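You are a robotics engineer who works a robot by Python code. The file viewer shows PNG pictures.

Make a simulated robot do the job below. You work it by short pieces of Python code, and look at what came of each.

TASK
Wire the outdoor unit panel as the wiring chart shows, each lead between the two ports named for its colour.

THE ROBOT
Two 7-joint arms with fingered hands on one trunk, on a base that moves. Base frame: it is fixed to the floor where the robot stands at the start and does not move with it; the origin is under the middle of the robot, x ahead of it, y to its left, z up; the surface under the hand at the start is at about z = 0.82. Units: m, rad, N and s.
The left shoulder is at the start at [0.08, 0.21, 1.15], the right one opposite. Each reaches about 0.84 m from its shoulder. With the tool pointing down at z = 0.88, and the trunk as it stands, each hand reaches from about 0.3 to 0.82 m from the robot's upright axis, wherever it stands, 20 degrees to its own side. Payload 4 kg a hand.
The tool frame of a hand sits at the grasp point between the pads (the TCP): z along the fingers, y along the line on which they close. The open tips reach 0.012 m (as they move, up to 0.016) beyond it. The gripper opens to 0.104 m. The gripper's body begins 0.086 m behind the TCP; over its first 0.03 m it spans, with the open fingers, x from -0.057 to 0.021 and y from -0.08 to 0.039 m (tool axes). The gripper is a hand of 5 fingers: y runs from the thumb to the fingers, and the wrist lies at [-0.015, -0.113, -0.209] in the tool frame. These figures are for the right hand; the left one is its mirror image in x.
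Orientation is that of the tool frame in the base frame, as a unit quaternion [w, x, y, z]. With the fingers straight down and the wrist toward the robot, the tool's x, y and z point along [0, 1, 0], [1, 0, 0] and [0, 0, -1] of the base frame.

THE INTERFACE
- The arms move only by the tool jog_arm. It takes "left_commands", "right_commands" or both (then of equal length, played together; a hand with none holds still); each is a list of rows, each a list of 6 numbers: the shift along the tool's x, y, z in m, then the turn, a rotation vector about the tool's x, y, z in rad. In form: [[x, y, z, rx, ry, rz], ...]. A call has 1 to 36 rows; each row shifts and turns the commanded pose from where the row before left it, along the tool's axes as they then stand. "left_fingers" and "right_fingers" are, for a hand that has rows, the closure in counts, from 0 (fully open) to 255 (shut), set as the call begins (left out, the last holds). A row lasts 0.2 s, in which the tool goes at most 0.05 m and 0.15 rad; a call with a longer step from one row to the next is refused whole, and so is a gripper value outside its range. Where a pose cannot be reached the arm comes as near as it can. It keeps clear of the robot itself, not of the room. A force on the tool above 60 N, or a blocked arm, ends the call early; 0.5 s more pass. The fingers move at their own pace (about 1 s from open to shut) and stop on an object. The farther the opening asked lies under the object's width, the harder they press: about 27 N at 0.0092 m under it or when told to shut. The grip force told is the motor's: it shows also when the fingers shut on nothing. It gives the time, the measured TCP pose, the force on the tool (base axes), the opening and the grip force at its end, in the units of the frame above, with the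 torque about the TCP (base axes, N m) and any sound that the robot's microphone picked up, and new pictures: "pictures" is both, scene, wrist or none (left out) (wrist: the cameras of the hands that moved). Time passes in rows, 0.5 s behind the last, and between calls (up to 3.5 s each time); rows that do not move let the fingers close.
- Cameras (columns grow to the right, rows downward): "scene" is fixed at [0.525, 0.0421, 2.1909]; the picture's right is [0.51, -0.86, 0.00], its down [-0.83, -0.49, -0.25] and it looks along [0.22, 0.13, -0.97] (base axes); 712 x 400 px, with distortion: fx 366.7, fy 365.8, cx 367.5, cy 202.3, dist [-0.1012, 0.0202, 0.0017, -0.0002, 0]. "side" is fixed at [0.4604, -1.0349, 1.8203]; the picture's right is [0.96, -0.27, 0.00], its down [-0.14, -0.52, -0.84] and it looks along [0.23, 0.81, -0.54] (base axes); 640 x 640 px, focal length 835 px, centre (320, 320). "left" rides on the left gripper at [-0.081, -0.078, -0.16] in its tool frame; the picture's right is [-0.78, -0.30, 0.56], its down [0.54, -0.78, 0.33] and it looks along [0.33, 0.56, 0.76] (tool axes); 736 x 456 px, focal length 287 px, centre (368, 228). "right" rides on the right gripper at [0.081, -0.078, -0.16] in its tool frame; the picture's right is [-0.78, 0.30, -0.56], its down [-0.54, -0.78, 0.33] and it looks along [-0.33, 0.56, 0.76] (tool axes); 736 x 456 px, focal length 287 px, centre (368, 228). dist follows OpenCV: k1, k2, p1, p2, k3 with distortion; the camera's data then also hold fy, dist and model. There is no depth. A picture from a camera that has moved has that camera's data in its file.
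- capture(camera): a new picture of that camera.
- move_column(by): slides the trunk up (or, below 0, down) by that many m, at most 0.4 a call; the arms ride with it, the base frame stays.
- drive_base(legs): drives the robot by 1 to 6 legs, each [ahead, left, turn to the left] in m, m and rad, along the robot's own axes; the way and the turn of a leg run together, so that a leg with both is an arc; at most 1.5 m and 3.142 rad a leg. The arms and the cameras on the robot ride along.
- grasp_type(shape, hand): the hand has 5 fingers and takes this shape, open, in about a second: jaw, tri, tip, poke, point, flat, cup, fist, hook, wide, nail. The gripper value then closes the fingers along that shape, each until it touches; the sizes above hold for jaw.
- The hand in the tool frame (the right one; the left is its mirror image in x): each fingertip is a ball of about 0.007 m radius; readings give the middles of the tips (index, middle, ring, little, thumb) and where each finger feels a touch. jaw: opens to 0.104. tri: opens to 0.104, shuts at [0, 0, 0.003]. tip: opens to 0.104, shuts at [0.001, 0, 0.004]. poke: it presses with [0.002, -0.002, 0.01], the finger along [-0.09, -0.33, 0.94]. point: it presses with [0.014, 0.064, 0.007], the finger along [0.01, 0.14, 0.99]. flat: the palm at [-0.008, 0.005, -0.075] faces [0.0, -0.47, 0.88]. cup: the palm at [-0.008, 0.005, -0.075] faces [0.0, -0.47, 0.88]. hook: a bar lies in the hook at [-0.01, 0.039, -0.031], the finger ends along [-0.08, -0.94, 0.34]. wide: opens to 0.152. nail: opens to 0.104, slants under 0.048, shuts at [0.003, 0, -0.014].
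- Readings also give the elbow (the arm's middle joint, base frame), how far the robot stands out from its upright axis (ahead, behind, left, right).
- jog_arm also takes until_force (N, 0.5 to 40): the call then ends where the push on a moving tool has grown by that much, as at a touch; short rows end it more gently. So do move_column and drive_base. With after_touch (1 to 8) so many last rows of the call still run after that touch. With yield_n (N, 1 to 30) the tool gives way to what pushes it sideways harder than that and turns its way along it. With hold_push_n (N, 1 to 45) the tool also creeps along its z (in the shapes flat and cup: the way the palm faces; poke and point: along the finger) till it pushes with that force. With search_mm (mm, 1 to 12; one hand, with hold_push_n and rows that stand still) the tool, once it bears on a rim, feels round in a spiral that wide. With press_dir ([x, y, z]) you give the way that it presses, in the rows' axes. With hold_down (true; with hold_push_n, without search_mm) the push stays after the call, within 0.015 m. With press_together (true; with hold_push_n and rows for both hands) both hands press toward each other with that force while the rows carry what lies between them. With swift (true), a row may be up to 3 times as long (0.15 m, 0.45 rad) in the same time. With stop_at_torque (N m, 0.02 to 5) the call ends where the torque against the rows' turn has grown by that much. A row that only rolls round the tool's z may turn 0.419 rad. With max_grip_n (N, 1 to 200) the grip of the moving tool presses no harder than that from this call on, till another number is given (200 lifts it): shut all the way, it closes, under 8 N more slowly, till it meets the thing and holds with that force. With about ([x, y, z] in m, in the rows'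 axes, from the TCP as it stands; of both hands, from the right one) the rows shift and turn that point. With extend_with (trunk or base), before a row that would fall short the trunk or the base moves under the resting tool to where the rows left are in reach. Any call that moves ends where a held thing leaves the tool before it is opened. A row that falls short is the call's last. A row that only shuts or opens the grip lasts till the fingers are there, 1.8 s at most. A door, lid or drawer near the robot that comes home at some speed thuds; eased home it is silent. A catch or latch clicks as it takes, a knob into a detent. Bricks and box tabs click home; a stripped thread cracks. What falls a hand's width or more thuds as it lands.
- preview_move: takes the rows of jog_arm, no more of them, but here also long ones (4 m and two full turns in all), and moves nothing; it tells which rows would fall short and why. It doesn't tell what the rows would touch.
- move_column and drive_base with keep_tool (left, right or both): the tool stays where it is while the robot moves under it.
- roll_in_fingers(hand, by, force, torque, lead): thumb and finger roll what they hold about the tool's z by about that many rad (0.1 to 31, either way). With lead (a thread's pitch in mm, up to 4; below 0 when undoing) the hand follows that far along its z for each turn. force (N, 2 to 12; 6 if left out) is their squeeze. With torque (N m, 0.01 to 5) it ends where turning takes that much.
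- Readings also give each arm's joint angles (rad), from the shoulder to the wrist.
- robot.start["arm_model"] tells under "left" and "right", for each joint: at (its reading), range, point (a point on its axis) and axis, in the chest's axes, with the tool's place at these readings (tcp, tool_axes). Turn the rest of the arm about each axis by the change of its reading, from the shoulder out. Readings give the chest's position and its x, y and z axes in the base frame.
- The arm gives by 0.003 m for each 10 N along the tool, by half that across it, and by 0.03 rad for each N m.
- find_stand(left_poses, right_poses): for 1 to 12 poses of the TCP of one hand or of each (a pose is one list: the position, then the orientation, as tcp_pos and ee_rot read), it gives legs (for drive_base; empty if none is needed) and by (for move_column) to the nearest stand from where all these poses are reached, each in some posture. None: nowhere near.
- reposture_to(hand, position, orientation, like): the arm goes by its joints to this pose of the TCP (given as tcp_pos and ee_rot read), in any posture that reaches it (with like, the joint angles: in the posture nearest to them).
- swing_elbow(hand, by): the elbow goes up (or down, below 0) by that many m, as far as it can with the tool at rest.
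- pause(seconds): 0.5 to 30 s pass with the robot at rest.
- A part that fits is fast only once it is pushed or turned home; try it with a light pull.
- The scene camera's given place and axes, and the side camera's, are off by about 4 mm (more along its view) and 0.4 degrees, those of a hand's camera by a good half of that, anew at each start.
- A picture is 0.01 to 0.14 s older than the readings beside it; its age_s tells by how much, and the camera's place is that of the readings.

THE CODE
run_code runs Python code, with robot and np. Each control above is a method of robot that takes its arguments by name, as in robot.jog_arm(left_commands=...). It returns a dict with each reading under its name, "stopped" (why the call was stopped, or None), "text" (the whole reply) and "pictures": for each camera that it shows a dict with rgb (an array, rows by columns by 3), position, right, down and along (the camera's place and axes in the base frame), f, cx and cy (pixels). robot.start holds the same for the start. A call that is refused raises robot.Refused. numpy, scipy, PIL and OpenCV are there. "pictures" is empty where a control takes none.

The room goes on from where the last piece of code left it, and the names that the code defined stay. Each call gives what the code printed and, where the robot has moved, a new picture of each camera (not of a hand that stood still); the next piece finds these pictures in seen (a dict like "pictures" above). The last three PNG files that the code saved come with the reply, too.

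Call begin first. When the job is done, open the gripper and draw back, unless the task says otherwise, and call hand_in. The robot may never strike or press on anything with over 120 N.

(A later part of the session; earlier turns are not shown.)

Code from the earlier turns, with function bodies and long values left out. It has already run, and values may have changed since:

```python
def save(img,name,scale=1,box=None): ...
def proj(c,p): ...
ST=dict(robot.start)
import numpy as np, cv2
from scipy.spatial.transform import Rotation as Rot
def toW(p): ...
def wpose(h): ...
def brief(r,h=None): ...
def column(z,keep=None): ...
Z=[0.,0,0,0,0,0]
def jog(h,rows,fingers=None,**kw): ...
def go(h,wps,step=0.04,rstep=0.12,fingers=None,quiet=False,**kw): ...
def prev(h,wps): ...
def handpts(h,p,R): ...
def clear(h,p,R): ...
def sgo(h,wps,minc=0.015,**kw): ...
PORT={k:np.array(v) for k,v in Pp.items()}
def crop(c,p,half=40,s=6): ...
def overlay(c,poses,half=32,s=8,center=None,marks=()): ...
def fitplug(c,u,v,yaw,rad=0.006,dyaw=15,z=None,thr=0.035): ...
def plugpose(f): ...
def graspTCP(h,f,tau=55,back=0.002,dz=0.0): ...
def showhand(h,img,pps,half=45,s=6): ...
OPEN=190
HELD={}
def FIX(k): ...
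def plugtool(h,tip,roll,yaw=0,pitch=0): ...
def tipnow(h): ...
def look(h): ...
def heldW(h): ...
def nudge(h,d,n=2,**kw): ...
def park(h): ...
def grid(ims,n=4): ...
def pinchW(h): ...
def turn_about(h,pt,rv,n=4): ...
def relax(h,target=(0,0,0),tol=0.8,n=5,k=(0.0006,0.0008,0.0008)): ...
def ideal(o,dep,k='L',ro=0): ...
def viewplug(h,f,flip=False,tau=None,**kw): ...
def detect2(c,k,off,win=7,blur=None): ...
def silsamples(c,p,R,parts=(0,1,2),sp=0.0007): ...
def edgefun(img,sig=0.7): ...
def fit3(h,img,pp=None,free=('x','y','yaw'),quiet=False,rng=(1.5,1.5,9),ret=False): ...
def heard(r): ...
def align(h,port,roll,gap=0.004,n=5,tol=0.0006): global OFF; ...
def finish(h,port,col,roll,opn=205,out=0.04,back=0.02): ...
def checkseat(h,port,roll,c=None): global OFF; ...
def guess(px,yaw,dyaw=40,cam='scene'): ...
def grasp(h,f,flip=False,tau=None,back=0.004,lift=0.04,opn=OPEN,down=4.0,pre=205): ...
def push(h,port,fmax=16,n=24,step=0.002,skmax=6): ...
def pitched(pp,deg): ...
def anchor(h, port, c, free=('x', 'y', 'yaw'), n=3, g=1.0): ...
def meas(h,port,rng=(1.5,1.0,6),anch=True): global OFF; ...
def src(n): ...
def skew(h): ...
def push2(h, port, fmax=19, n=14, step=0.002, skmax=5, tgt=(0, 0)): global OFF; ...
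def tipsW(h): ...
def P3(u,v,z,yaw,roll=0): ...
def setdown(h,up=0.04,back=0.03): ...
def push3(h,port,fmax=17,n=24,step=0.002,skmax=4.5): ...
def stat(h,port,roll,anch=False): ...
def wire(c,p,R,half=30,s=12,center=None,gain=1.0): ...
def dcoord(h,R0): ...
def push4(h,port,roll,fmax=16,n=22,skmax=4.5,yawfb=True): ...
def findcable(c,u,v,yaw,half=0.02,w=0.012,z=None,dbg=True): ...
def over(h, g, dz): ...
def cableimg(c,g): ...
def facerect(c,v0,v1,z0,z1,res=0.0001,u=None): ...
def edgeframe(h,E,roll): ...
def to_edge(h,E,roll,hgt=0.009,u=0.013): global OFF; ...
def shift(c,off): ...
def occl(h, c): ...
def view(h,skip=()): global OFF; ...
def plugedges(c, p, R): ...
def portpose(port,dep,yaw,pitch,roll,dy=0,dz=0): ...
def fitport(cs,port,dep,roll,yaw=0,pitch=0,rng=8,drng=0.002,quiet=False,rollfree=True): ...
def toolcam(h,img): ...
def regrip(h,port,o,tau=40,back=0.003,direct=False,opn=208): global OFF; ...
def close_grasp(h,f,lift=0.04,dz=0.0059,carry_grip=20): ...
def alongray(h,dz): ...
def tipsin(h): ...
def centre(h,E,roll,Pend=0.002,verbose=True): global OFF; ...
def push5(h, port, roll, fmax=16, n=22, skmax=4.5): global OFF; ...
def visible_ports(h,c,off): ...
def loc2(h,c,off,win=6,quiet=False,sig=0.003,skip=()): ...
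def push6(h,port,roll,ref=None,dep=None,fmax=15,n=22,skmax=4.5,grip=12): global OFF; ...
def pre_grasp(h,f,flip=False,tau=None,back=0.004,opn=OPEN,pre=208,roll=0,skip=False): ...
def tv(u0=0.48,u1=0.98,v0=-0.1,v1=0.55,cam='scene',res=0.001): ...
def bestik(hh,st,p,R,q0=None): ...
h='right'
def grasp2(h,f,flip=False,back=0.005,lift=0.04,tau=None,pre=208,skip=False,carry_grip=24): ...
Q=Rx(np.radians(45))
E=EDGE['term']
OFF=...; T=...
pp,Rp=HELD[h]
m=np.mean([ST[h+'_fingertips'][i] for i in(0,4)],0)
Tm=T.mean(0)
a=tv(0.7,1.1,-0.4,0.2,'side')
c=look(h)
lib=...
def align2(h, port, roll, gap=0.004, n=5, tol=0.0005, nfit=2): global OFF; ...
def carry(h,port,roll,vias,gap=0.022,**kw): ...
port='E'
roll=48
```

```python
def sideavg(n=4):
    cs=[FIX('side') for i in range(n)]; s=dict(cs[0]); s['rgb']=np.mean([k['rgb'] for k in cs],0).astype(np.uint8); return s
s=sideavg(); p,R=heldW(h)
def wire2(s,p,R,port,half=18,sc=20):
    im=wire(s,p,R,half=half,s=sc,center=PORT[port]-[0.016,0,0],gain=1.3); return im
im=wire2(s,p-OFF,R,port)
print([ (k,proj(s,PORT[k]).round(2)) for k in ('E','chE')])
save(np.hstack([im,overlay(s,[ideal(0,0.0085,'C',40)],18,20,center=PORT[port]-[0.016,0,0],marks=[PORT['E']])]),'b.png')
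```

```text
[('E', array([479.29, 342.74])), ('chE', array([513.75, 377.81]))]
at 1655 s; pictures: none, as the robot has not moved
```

View /workdir/runs/start0/b.png

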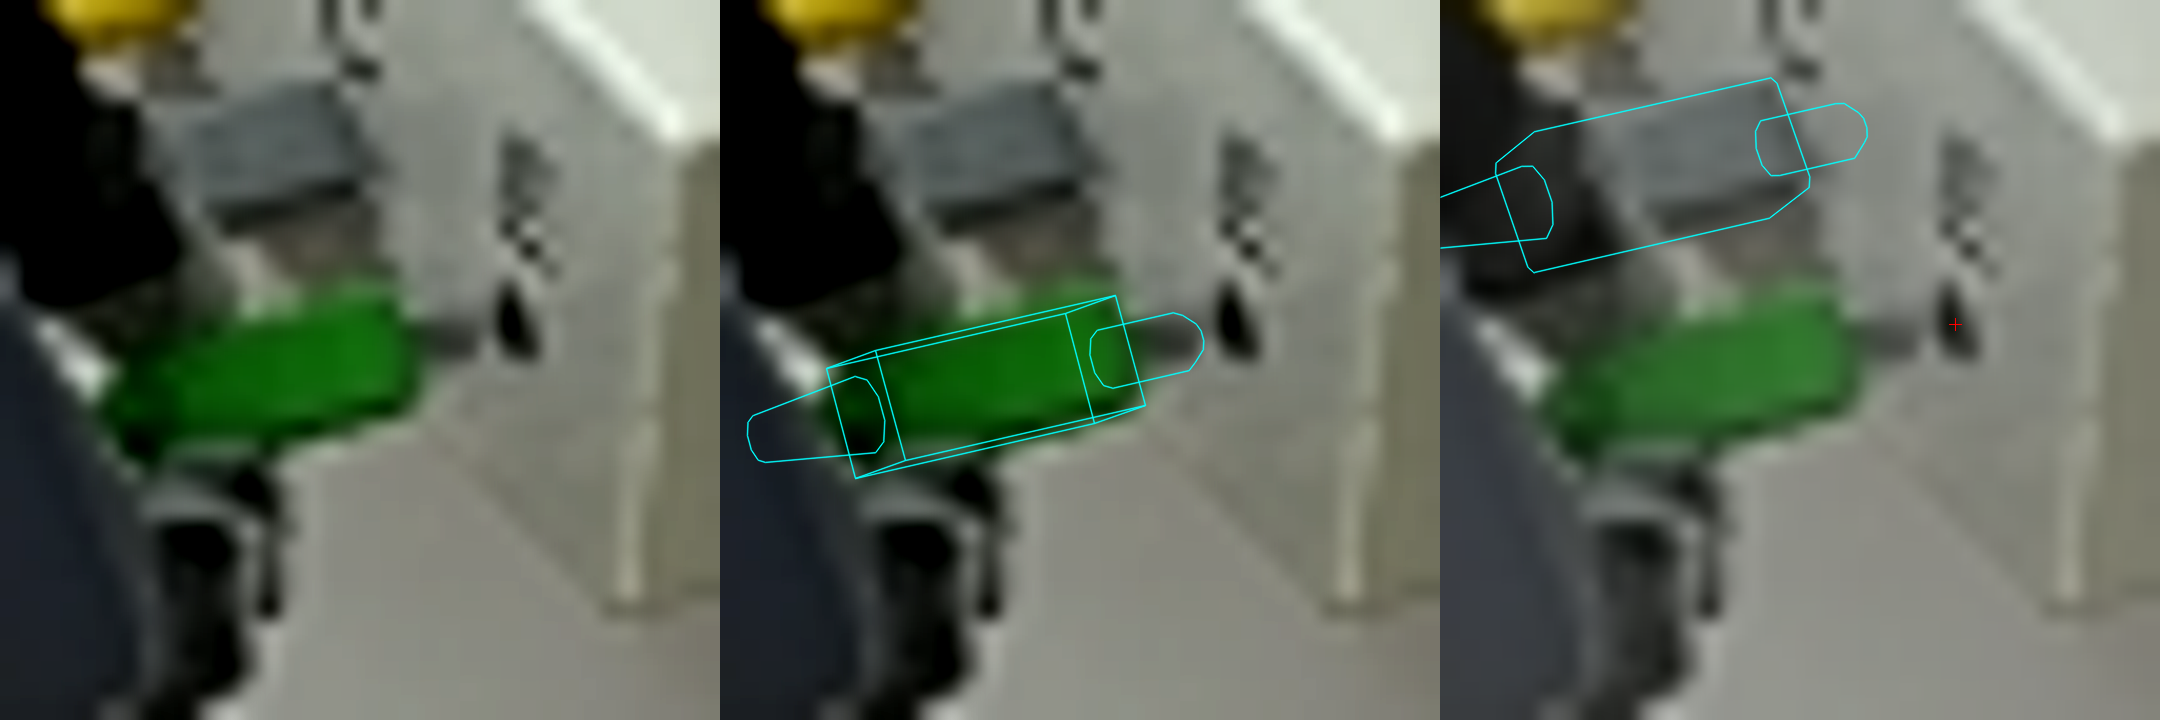

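```python
sn,ims=push6(h,port,roll)
save(grid(ims,5),'b.png')
```

```text
dep -4.5 tip [-0.4  0.3] e [0.5 0.9] F [ 0.3 -0.4  0. ] g5 sk1.0 
 dep -2.1 tip [-0.2 -0.4] e [ 0.4 -0.2] F [-0.2  0.  -0. ] g6 sk1.6 
 dep -0.8 tip [-0.2 -0.3] e [ 0.4 -0.2] F [-0.2 -0.6 -0.3] g6 sk1.6 
 dep -0.5 tip [-0.2 -0.2] e [0.1 0. ] F [-0.8 -0.2 -0.1] g5 sk1.3 
 dep 0.9 n img 0.3 pinch -0.6 e [-0.1 -0.1] F [-1.  -0.2 -0.3] g5 sk1.9 
 dep 2.1 n img 0.3 pinch -1.3 e [-0.9 -0.7] F [-2.1 -1.5  0.2] g12 sk0.9 
 dep 2.2 n img -0.2 pinch -1.8 e [-1.2 -0.4] F [-2.7 -2.5 -0. ] g12 sk1.5 
 dep 2.4 n img -0.1 pinch -1.4 e [-0.5  0.3] F [-3.7 -2.9 -0.1] g13 sk1.5 
 dep 3.3 n img 0.8 pinch -0.8 e [0.3 0.5] F [-5.4 -3.  -0.2] g12 sk1.5 
 dep 4.0 n img 0.7 pinch -0.6 e [ 0.2 -0. ] F [-7.4 -3.5  0.5] g12 sk1.5 
 dep 4.3 n img 0.6 pinch -0.6 e [-0.1 -0.5] F [-9.3 -4.   0.4] g12 sk1.5 
 dep 4.6 n img -1.0 pinch -2.0 e [-1.7 -0.4] F [-10.8  -3.6   0.7] g12 sk4.0 
 dep 7.0 n img 0.1 pinch -1.0 e [-0.2  0.3] F [-9.  -3.4  0.5] g12 sk2.7 
 dep 8.5 n img 0.5 pinch -1.5 e [-0.8 -0.1] F [-9.3 -3.7  0.9] g13 sk3.6 ['heard: snap']
at 1672 s; pictures: scene, right, side, b.png
```

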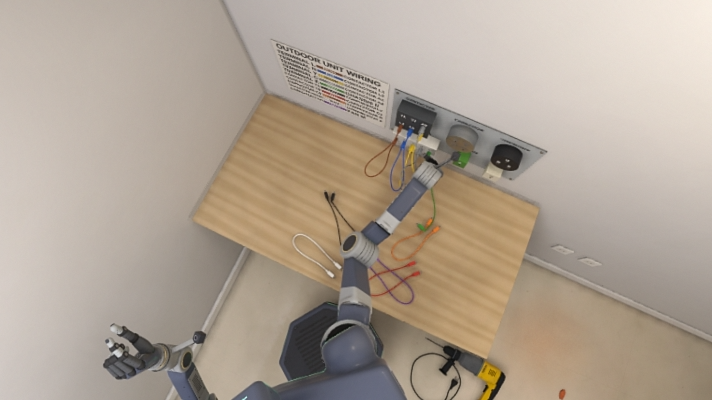

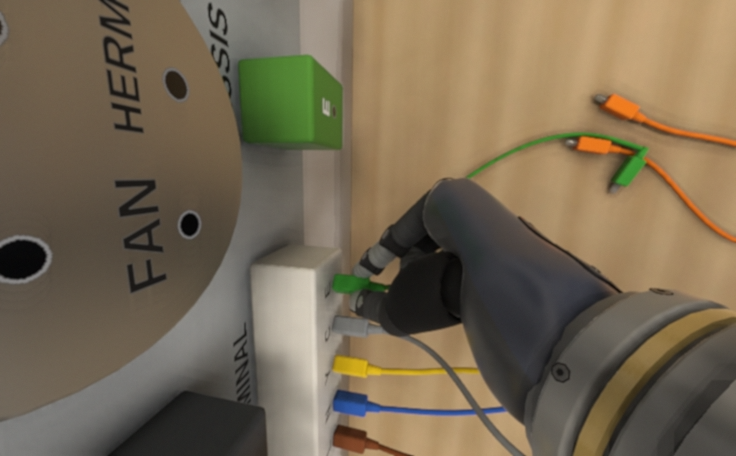

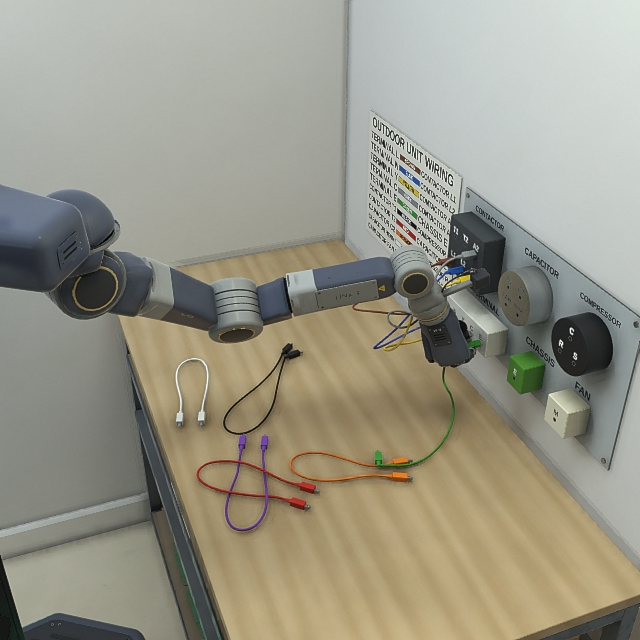

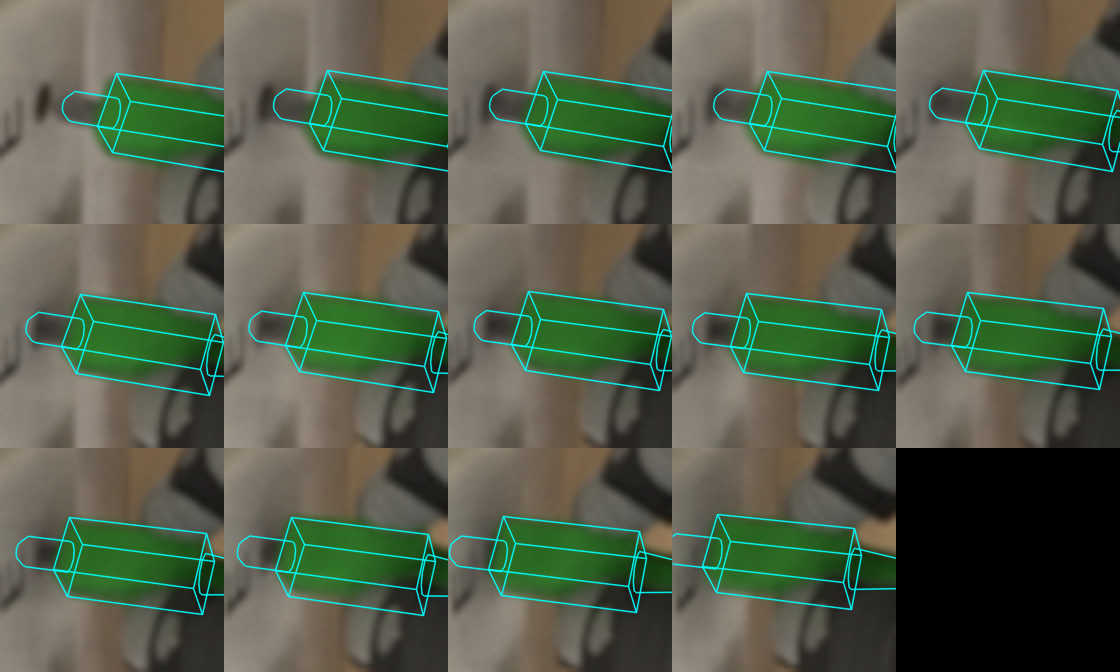

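```python
s=open('lib38.py').read().replace("            if F[0]>-6 and abs(F[2])>1.0:","            if abs(F[1])>1.2+0.08*abs(F[0]): ref[1]+=0.0004*np.sign(F[1]); d[1]+=0.0003*F[1]\n            if F[0]>-6 and abs(F[2])>1.0:")
open('lib38.py','w').write(s); exec(s)
im=finish(h,port,'green',roll,opn=210,out=0.03,back=0.015)
p,R=wpose(h)
sgo(h,[(p+[-0.005,-0.06,0.0],None),P3(0.98,-0.13,0.99,15,25),P3(0.87,-0.14,0.95,55,0)],step=0.015,rstep=0.08,until_force=8,quiet=True)
column(1.28,keep='right')
f=tuple(float(x) for x in fitplug(FIX('side'),0.851,-0.08,68,rad=0.005,dyaw=20))
f,c=viewplug(h,f,tau=55)
save(np.hstack([im,overlay(c,[plugpose(f)],56,4)]),'b.png')
```

```text
seat F [-9.9 -2.9 -1.7] []
 pull F [ 2.7 -0.9  0.6] moved -1.0
plug (0.8475, -0.0859, 70.2418)
at 1696 s; pictures: scene, right, left, side, b.png
```

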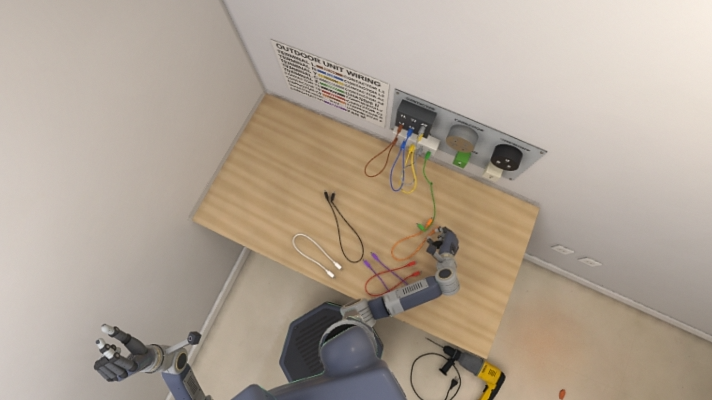

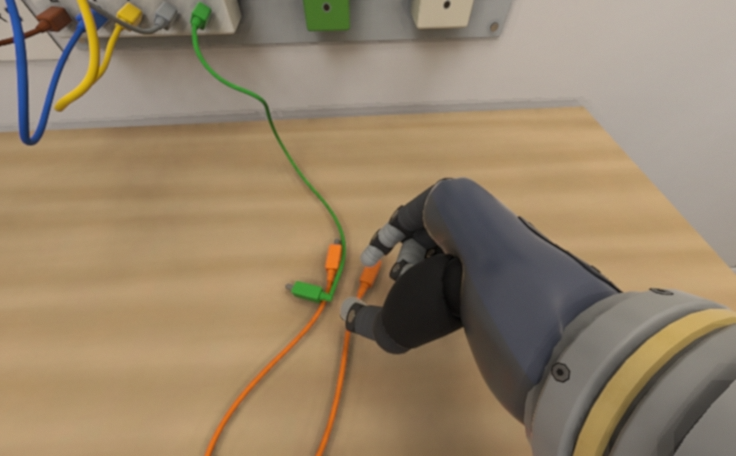

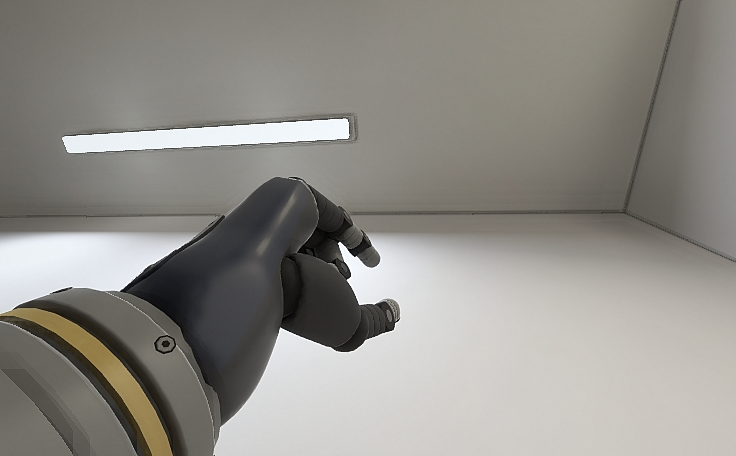

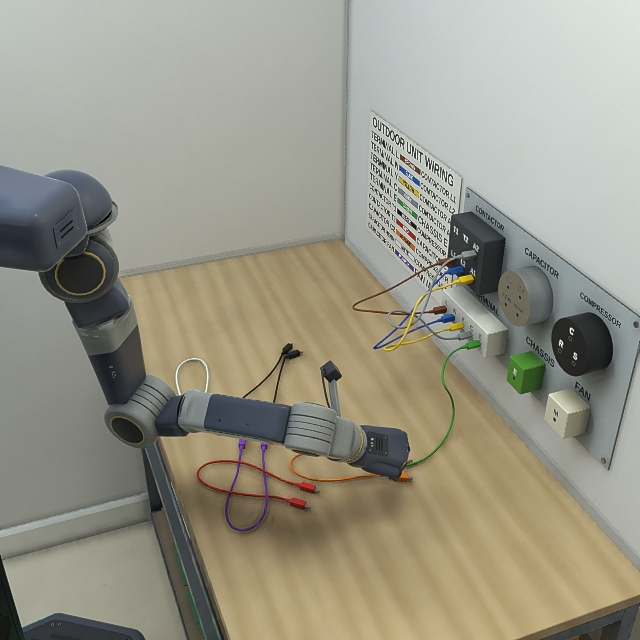

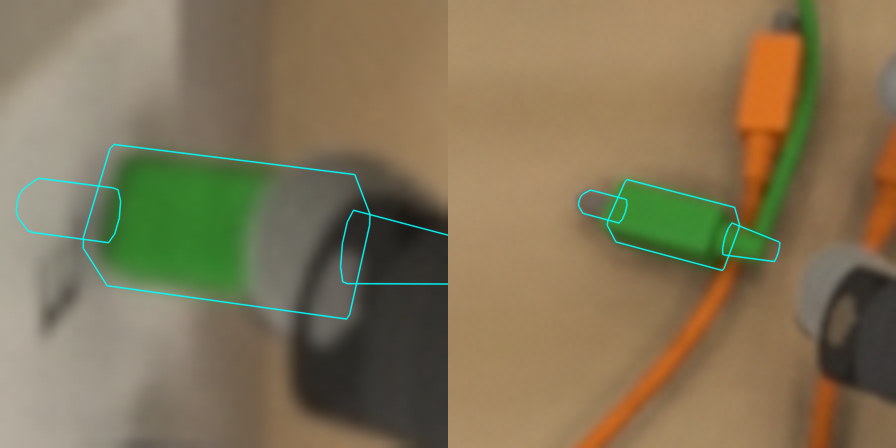

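```python
lib='''
def grasp2(h,f,flip=False,back=0.003,lift=0.04,tau=None,pre=208,skip=False,carry_grip=24):
    pre_grasp(h,f,flip,tau,back,pre=pre,skip=skip)
    F=toW(ST[h+'_mean force'])
    if F[2]>1.3: nudge(h,[0,0,(F[2]-1.0)*0.0005],2)
    return close_grasp(h,f,lift,carry_grip=carry_grip)
'''
open('lib39.py','a').write(lib); exec(lib)
save(grasp2(h,f,back=0.001),'b.png')
```

```text
touch 5.8/0.6N 5.1/3.2N {0: [6.0, -7.0, -0.0], 2: [34.0, -1.0, -24.0]} tips z [12.2 13.2]
Traceback (most recent call last):
  File "code179", line 9, in <module>
    save(grasp2(h,f,back=0.001),'b.png')
         ~~~~~~^^^^^^^^^^^^^^^^
Exception: touch not as expected
at 1703 s; pictures: scene, right, side
```

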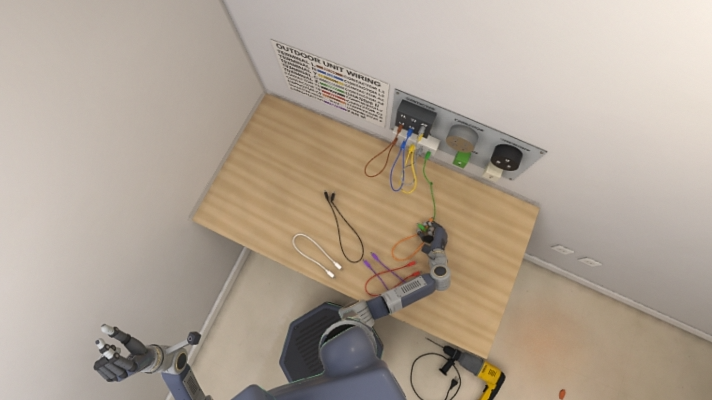

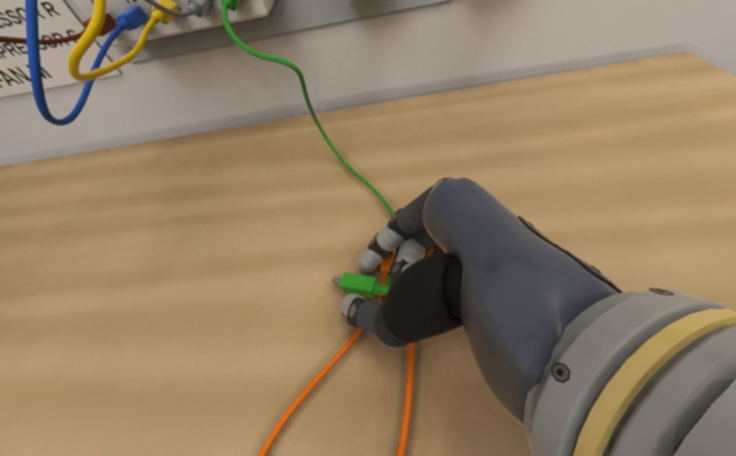

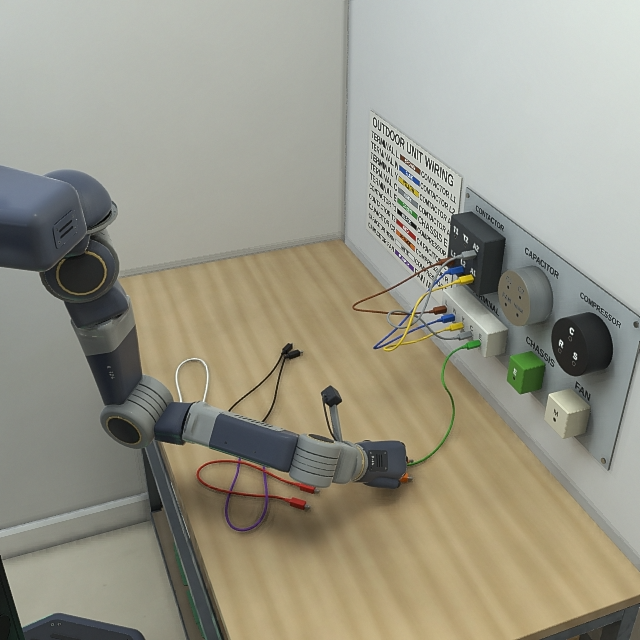

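```python
nudge(h,[0,0,0.02],4,fingers=OPEN)
b=grasp2(h,f,back=0.0,tau=60,lift=0.05)
p,R=over(h,(0.93,-0.20,35),0.05)
sgo(h,[(wpose(h)[0]+[0.01,0,0.03],None),(p+[0,0,0.02],R),(p,R)],step=0.012,rstep=0.08,quiet=True)
save(b,'a.png')
```

```text
touch 1.7/1.9N {4: [-2.0, -0.0, -10.0]} tips z [8.  9.5]
inhand fit {'x': -1.6, 'y': -4.8, 'yaw': 15.3}
fit3 {'x': 1.5, 'y': 0.9, 'yaw': -3.2} score 0.61 n=54
fit3 {'x': 2.4, 'y': -0.0, 'yaw': -3.5} score 0.89 n=52
e 0.2 F [ 0.1 -0.1  0.9] g 11 tips in plug frame mm [[-2.9, -8.8, 3.6], [-0.1, 11.8, 4.0]]
at 1721 s; pictures: scene, right, side, a.png
```

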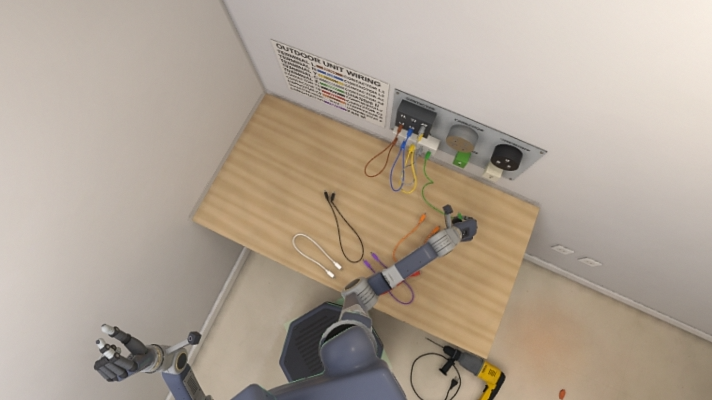

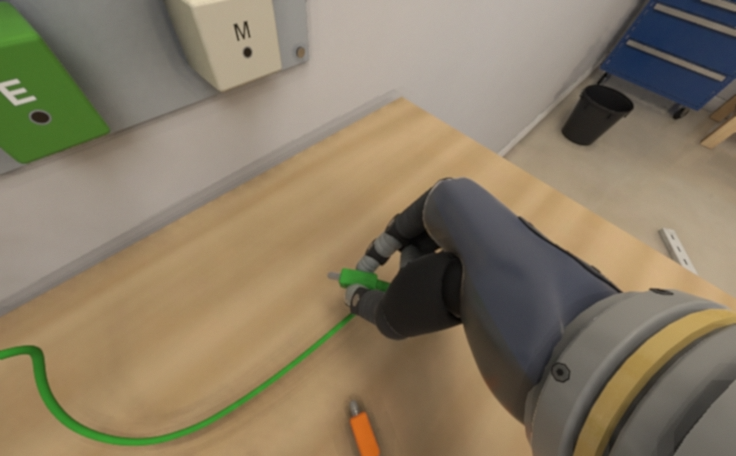

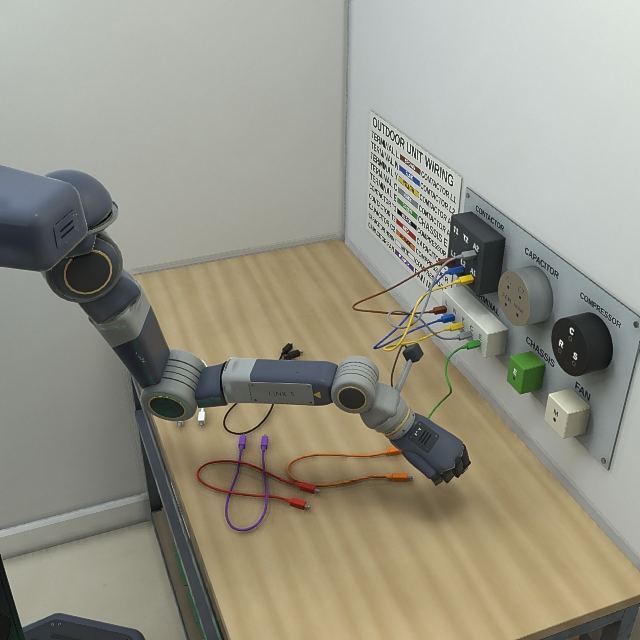

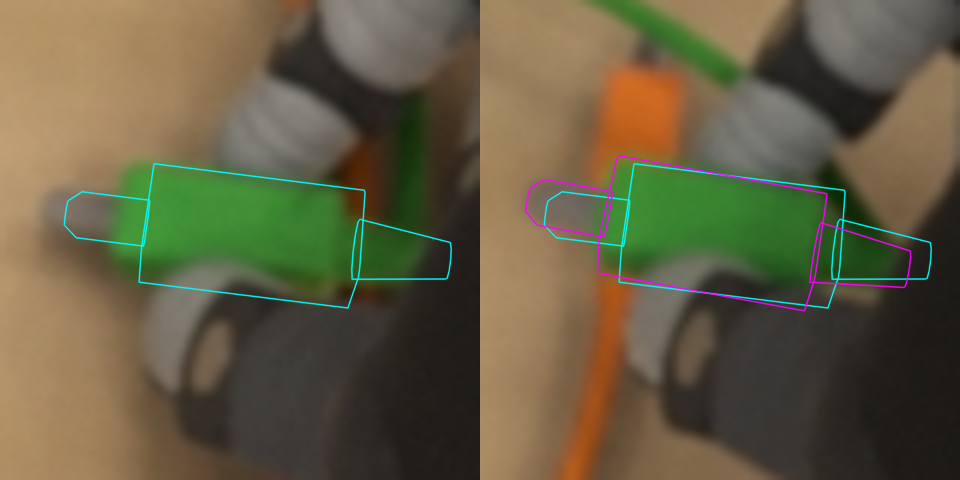

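```python
p,R=over(h,(0.97,-0.21,-18),0.04); sgo(h,[(p,R)],step=0.012,rstep=0.08,quiet=True)
p,R=over(h,(0.97,-0.21,-18),0.015); sgo(h,[(p,R)],step=0.008,minc=0.003,quiet=True,fingers=255,max_grip_n=9)
setdown(h,up=0.05,back=0.04)
f,c=viewplug(h,(0.97,-0.21,-18),rad=0.008,dyaw=20)
save(overlay(c,[plugpose(f)],56,5),'b.png')
```

```text
plug (0.9668, -0.1912, -67.5287)
at 1734 s; pictures: scene, right, side, b.png
```

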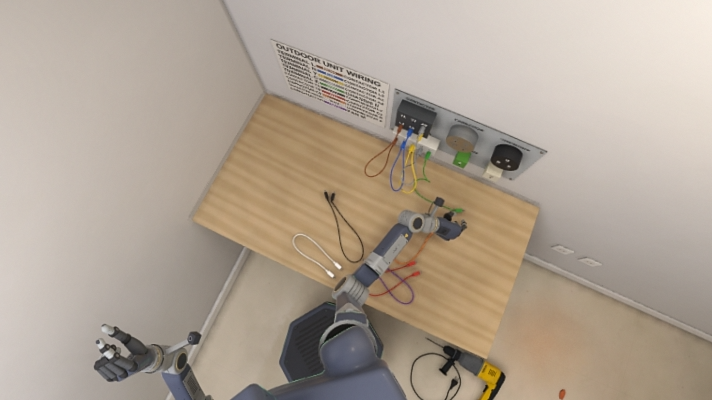

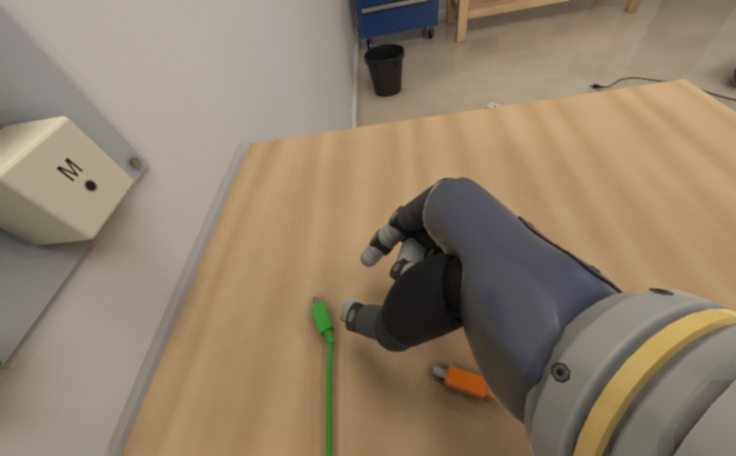

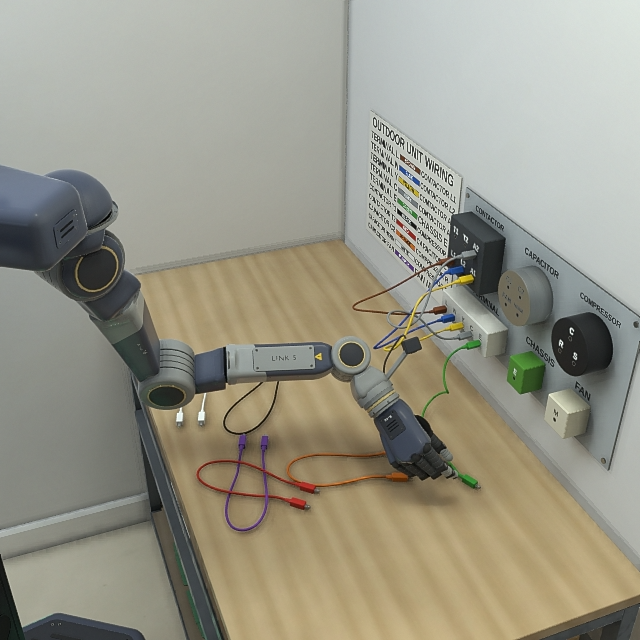

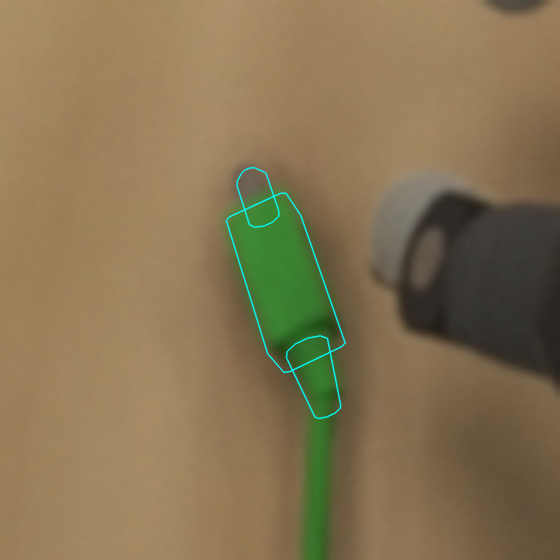

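```python
pp,Rp=plugpose(f); hinge=pp-Rp[:,0]*0.0235
g=(f[0]+0.002*Rp[0,0],f[1]+0.002*Rp[1,0],-42)
p,R=graspTCP(h,g,52,0.0); Ph,rr=handpts(h,p,R); print(clear(h,p,R),Ph[-2:].round(3))
sgo(h,[(p+[0,0,0.03],R)],minc=0.002,quiet=True,fingers=OPEN)
pre_grasp(h,g,tau=52,back=0.0,pre=198)
nudge(h,[0,0,0.001],2)
jog(h,[Z]*8,fingers=255,max_grip_n=4)
c=look(h); a=crop(c,pp,45,5)[0]
turn_about(h,hinge,[0,0,np.radians(52)],12); brief(ST,h)
c=look(h); b=crop(c,wpose(h)[0],45,5)[0]
jog(h,[Z]*3,fingers=OPEN); p,R=wpose(h)
go(h,[(p+[0,0,0.02],None)],step=0.008,quiet=True)
f,c=viewplug(h,(hinge[0]+0.0235,hinge[1],0),rad=0.008,dyaw=25)
save(np.hstack([a,b,overlay(c,[plugpose(f)],45,5)]),'b.png')
```

```text
{'table': -0.0, 'wall': 0.075, 'side': 0.672} [[ 0.937 -0.014  0.986]
 [ 0.992 -0.111  1.007]]
touch 8.9/0.2N 6.5/0.0N 6.0/-0.4N 5.2/0.0N 4.8/-0.3N 2.1/0.0N 0.5/-0.1N -0.0/-0.2N 0.1/-0.4N 0.1/2.2N {0: [-1.0, -1.0, -9.0], 4: [3.0, 1.0, -11.0]} tips z [6.7 8.8]
t=1756 stopped=None | r p=[ 0.978  -0.1805  0.8339] F=[ 0.2  0.  -0.1] w=0.0079 g=3.0 right_touch: [[0.0015, 0.0052, 0.0043], -, -, -, [-0.0005, -0.0054, 0.0028]]
plug (0.9771, -0.1683, -33.3955)
at 1761 s; pictures: scene, right, side, b.png
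```

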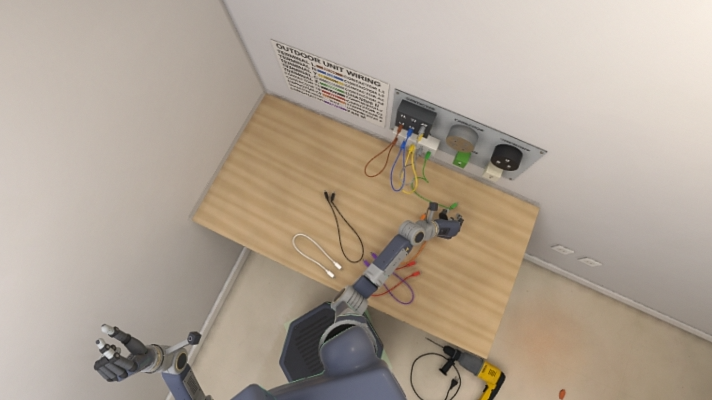

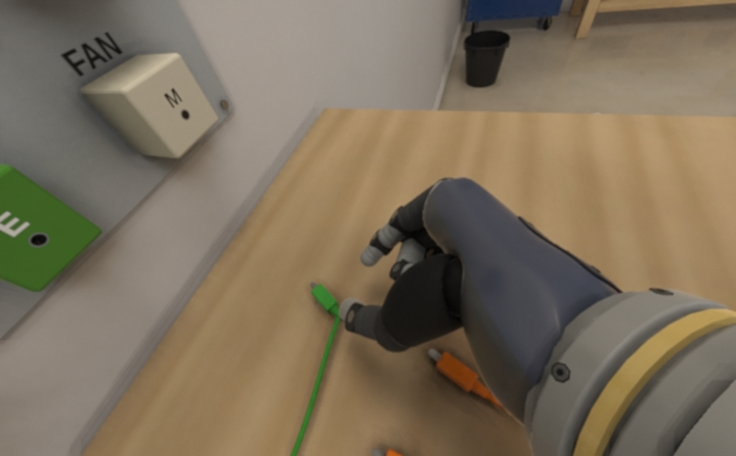

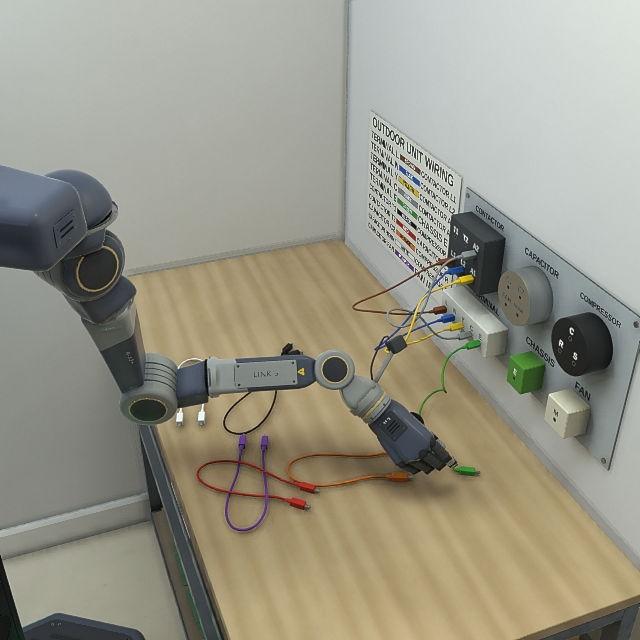

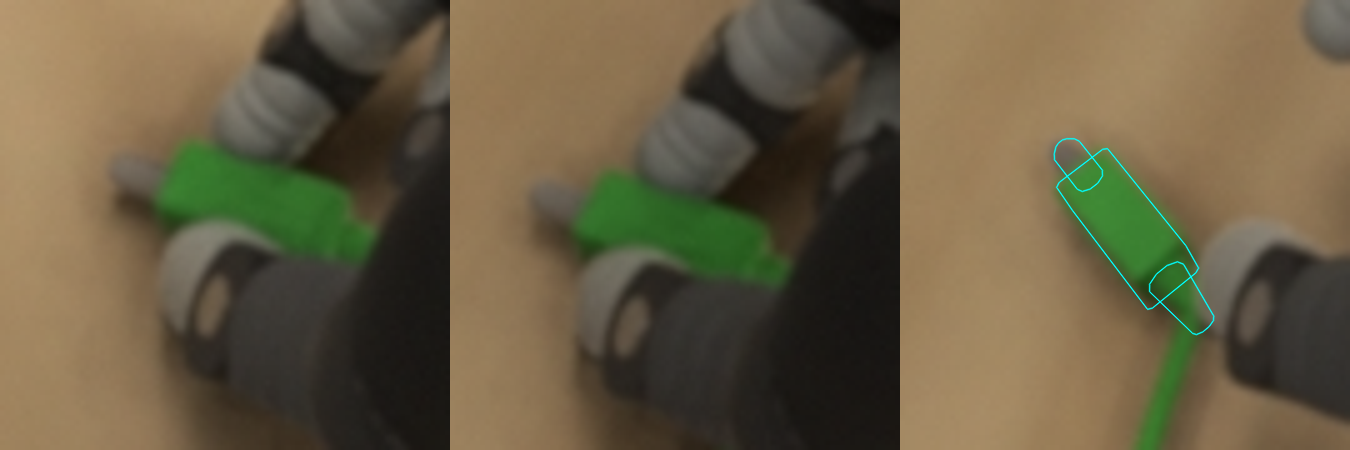

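```python
f,c=viewplug(h,f)
save(grasp2(h,f),'a.png')
sgo(h,[P3(0.98,-0.17,0.92,-20,10),P3(1.0,-0.16,0.98,-5,25)],step=0.015,rstep=0.08,quiet=True)
column(1.25,keep='right')
c=look(h); OFF=loc2(h,c,OFF)
a=facerect(c,-0.15,-0.08,0.93,1.0,res=0.00012); b=facerect(c,-0.27,-0.2,0.93,1.0,res=0.00012)
save(np.hstack([a,b[:,:a.shape[1]]]),'b.png')
```

```text
plug (0.9765, -0.168, -32.6018)
touch 0.7/1.4N 1.7/2.5N {4: [1.0, 1.0, -10.0]} tips z [8.8 9.6]
inhand fit {'x': 0.6, 'y': -1.8, 'yaw': 4.6}
fit3 {'x': 0.4, 'y': 0.6, 'yaw': -0.9} score 0.88 n=50
fit3 {'x': 0.6, 'y': 0.5, 'yaw': 0.6} score 0.98 n=49
e 0.0 F [0.  0.3 1. ] g 11 tips in plug frame mm [[-2.7, -9.5, 4.1], [-3.1, 11.5, 4.3]]
off [-3.5 -1.3  2. ] sd [0.2 0.2 0.2] rot [ 0.   -0.01 -0.05] HERM:0.92/0.0 M:0.99/0.1 cR:0.99/0.1 cS:0.99/0.1 chE:0.99/0.1
at 1780 s; pictures: scene, right, left, side, a.png, b.png
```

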